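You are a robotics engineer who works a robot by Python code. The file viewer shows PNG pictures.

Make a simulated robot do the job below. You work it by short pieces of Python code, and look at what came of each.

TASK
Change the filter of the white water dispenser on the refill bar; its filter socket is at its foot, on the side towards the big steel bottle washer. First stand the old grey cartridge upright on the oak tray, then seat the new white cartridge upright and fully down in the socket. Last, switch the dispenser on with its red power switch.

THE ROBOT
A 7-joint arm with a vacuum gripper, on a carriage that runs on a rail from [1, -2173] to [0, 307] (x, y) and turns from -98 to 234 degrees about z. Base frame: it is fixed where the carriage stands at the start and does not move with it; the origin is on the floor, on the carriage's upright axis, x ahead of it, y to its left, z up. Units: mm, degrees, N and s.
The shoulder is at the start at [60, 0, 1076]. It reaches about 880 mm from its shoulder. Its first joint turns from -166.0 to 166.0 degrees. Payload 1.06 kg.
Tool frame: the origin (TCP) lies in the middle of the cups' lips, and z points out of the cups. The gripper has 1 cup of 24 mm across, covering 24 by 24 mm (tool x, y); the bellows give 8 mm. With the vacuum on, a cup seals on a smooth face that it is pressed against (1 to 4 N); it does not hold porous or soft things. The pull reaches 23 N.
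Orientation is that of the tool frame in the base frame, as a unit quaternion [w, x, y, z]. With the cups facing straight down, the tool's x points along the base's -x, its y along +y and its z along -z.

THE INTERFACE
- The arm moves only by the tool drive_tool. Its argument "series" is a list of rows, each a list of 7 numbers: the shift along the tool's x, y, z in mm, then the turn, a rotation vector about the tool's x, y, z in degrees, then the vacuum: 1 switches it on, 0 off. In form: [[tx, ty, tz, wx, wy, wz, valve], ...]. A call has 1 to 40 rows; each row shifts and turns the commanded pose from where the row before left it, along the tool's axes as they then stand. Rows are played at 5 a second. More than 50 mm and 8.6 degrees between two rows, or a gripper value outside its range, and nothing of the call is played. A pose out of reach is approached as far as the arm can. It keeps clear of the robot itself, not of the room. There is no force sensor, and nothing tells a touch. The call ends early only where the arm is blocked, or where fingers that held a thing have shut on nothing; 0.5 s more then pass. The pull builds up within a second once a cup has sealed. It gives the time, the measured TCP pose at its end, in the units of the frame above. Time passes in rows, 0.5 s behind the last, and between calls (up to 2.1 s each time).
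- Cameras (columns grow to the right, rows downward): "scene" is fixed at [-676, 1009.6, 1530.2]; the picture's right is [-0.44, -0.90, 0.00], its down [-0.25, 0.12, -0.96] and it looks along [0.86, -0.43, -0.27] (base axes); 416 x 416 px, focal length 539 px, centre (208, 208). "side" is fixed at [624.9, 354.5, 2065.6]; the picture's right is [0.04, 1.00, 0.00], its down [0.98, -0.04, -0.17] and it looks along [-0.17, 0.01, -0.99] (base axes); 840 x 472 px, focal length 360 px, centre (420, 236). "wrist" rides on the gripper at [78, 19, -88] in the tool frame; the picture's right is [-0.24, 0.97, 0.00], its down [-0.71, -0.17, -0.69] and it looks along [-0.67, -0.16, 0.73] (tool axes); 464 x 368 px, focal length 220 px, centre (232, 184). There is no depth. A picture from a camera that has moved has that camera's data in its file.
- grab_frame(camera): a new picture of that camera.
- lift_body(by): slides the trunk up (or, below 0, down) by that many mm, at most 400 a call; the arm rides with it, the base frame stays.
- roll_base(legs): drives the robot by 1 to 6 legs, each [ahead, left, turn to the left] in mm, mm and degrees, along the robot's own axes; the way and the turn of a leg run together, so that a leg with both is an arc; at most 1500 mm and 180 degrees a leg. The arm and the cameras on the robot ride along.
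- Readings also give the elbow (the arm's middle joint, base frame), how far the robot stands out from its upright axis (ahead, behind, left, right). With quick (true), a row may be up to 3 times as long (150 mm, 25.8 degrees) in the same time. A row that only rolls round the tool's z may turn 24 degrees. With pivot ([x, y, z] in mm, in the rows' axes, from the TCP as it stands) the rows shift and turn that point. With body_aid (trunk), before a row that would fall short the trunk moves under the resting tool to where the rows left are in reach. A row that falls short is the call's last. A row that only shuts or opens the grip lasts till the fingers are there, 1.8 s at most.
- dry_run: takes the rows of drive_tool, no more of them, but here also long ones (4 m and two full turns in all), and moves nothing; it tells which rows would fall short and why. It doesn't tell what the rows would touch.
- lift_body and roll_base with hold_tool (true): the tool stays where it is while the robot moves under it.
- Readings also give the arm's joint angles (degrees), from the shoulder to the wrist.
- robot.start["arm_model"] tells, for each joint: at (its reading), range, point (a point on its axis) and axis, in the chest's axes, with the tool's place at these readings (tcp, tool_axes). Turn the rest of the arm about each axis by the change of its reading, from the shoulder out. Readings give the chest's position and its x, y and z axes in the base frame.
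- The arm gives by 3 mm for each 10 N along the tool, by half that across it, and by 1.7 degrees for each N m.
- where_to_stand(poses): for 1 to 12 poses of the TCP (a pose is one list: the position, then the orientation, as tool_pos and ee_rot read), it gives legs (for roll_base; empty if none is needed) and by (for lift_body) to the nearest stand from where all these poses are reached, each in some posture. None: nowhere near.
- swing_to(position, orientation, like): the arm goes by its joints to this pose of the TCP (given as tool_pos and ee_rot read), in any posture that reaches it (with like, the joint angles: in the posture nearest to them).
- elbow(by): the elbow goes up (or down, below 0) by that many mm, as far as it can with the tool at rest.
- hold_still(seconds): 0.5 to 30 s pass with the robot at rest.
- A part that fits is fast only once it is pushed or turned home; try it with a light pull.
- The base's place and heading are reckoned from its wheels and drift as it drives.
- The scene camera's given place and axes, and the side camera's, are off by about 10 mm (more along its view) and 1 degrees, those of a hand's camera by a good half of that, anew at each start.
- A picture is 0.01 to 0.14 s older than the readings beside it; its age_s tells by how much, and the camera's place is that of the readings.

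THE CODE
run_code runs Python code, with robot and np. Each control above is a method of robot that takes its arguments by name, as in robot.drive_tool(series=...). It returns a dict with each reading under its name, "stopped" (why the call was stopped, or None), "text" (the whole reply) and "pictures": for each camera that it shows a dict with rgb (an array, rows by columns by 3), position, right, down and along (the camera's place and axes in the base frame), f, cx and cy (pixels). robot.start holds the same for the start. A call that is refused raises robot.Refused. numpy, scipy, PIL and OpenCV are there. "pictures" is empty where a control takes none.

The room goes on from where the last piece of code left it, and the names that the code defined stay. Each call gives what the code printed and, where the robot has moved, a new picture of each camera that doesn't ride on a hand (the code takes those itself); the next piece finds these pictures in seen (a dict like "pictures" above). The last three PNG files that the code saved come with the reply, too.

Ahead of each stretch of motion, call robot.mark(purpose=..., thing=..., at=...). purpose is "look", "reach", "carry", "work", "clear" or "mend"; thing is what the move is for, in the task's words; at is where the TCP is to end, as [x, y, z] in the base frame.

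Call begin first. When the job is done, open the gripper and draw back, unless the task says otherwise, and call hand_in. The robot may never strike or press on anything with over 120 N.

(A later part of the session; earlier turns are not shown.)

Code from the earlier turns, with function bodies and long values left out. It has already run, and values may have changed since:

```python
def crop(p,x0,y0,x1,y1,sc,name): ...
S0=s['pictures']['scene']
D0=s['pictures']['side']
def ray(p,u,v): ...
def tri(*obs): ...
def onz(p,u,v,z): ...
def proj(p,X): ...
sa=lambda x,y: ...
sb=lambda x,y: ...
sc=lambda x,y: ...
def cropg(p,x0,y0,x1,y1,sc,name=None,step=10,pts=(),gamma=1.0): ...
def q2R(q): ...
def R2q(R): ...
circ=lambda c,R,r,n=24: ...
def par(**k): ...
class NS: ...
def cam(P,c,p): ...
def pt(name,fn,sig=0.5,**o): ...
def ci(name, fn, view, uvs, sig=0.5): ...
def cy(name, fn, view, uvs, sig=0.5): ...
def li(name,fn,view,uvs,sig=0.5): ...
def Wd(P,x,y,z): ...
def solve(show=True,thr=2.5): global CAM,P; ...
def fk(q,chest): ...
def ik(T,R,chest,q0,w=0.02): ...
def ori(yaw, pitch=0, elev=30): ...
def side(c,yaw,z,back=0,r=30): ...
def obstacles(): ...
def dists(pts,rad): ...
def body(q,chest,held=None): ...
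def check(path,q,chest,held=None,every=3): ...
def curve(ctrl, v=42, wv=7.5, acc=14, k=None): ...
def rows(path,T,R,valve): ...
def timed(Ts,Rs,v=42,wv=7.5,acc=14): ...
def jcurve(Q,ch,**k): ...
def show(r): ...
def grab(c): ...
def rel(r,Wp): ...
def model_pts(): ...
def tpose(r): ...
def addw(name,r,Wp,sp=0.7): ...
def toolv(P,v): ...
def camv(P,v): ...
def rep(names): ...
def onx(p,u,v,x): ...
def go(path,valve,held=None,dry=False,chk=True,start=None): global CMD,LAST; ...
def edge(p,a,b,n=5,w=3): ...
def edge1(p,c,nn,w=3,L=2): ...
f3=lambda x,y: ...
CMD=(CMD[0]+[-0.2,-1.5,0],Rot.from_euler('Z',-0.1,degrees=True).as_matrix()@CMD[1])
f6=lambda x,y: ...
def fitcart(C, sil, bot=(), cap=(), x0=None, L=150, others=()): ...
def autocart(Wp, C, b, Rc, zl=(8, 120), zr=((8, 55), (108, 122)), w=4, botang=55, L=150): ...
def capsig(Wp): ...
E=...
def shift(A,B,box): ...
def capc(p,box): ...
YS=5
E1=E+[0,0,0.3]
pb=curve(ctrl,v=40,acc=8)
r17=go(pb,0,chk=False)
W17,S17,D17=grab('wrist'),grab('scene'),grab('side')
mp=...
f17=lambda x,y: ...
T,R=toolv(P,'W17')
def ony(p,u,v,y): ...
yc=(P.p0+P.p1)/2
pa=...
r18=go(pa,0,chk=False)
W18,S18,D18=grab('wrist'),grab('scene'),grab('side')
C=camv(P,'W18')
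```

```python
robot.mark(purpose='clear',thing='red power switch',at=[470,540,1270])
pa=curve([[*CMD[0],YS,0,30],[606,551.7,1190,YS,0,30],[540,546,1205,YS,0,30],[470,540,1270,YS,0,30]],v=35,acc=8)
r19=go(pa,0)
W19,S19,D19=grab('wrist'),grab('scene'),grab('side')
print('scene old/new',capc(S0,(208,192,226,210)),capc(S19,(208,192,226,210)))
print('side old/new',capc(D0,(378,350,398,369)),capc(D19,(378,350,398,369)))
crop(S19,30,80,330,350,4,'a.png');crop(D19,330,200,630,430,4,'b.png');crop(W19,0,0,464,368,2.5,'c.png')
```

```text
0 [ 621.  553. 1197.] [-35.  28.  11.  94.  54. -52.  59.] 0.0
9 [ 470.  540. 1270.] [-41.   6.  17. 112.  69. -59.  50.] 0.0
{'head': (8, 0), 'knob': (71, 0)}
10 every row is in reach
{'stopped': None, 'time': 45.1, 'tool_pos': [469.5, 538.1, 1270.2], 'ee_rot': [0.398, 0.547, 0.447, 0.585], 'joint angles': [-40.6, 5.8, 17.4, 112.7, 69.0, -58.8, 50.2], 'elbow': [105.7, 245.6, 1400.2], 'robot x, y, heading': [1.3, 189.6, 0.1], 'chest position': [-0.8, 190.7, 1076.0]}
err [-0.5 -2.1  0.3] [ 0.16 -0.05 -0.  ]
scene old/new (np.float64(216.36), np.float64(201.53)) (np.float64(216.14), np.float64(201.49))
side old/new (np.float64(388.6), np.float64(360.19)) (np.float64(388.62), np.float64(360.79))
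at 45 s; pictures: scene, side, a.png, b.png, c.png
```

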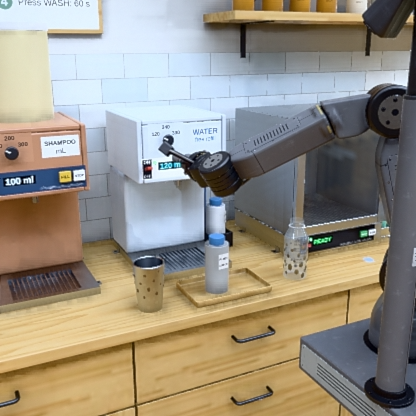

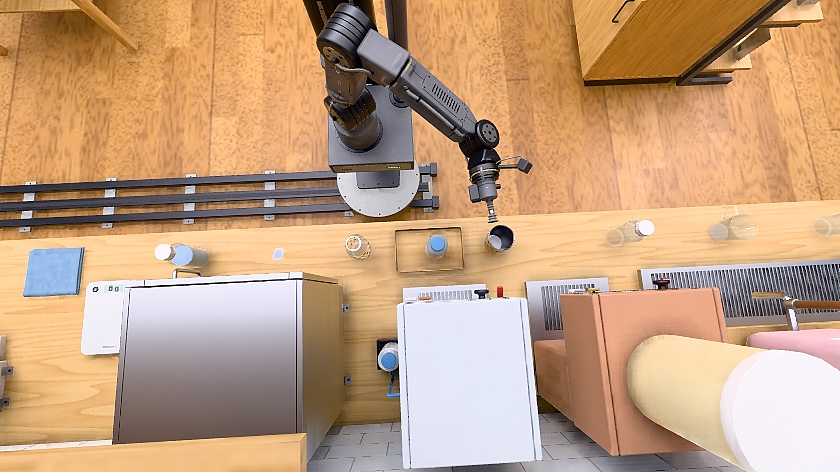

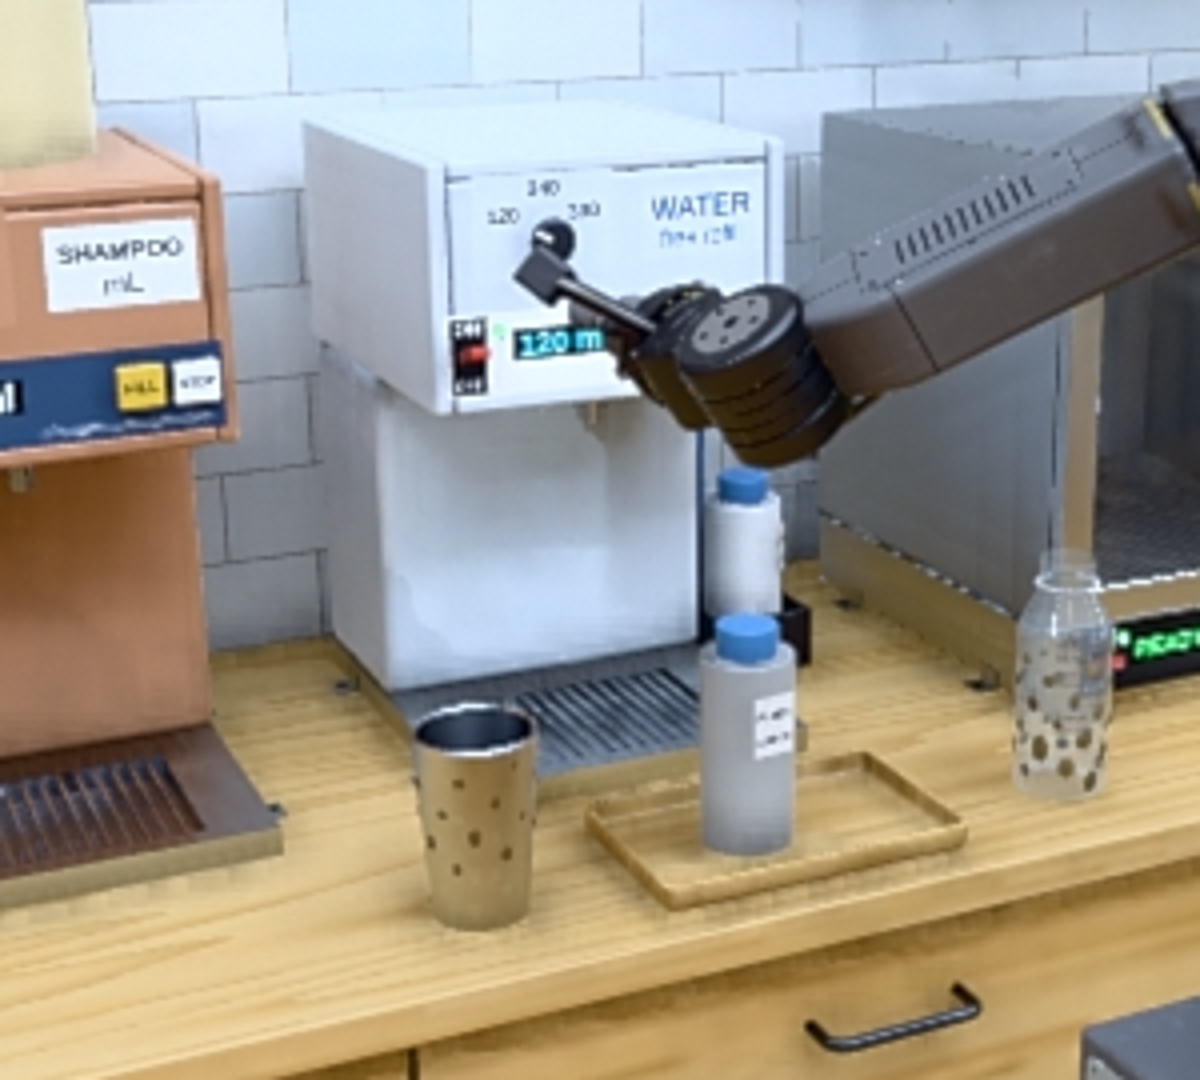

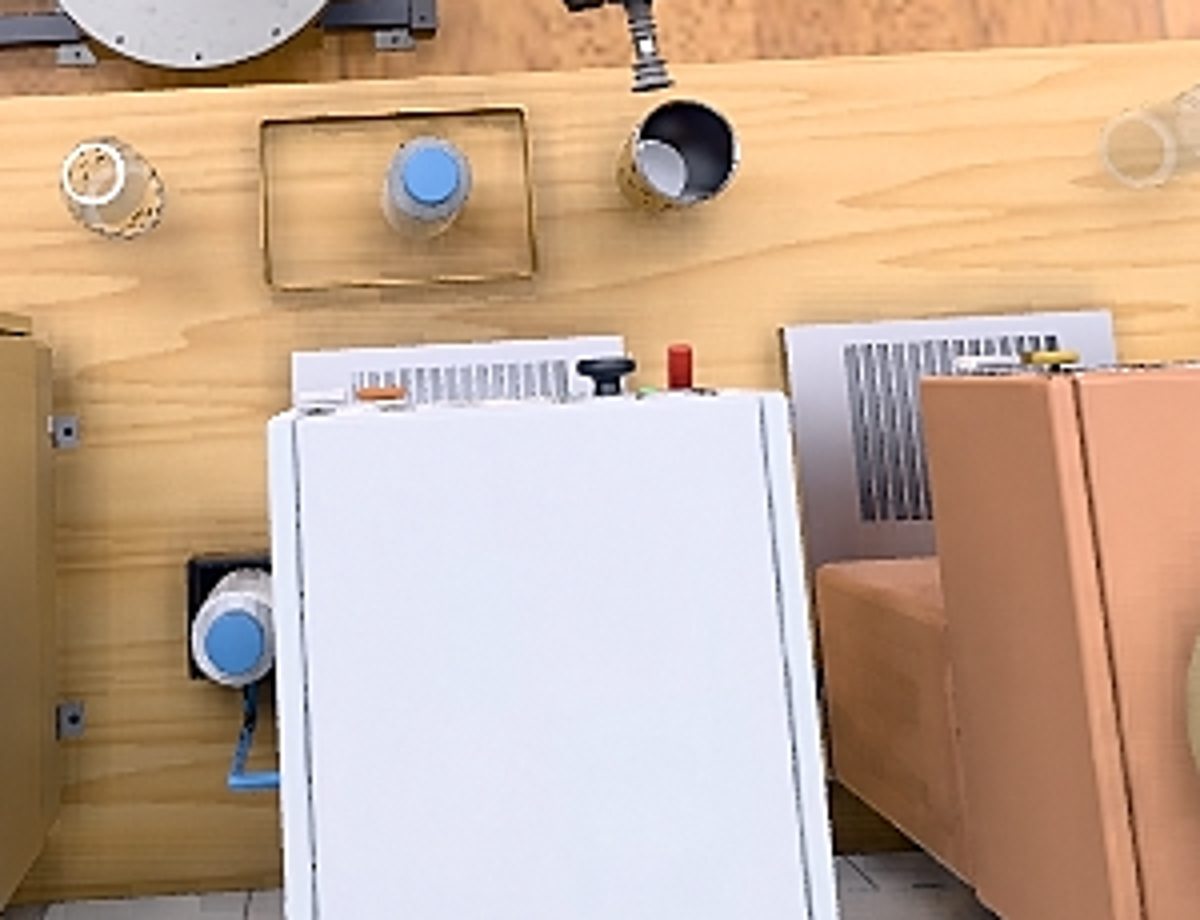

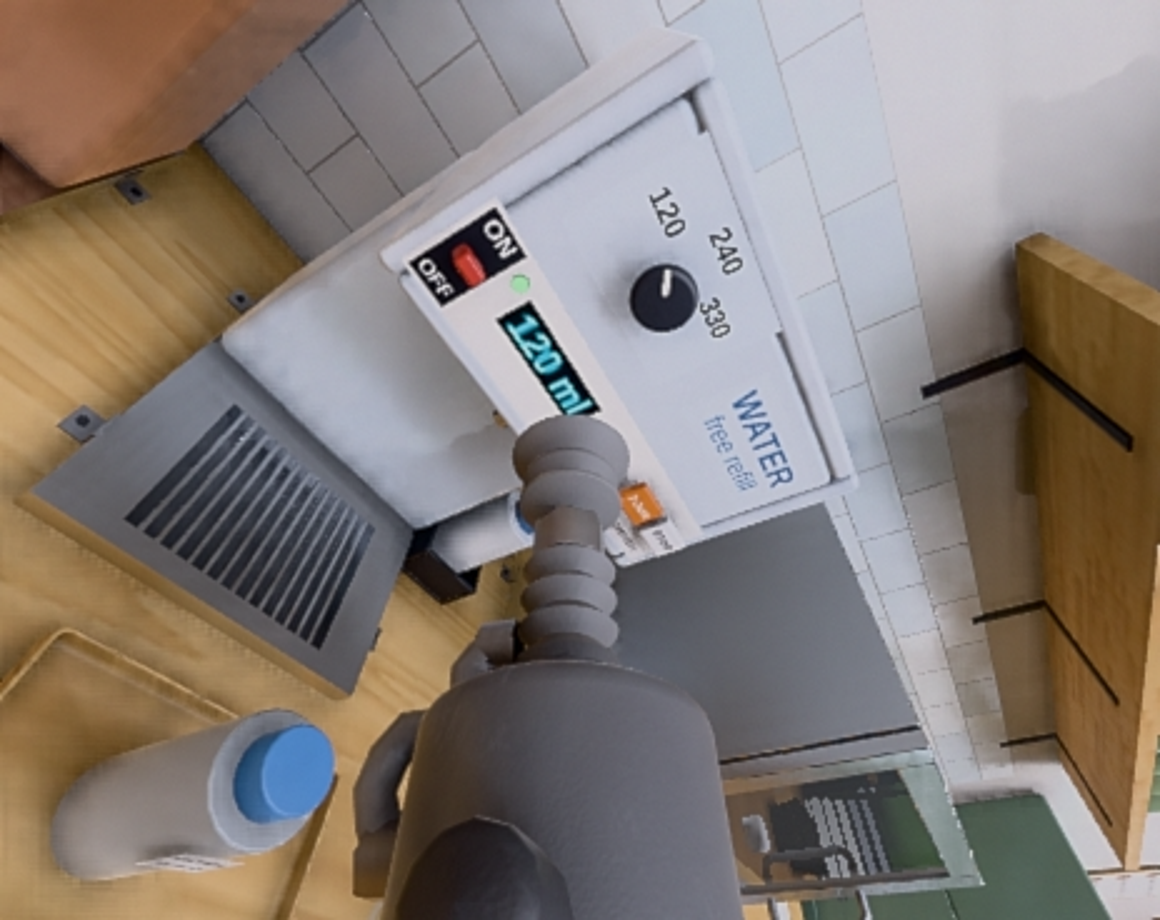

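Request:
hand_in()

```text
Handed in.
```

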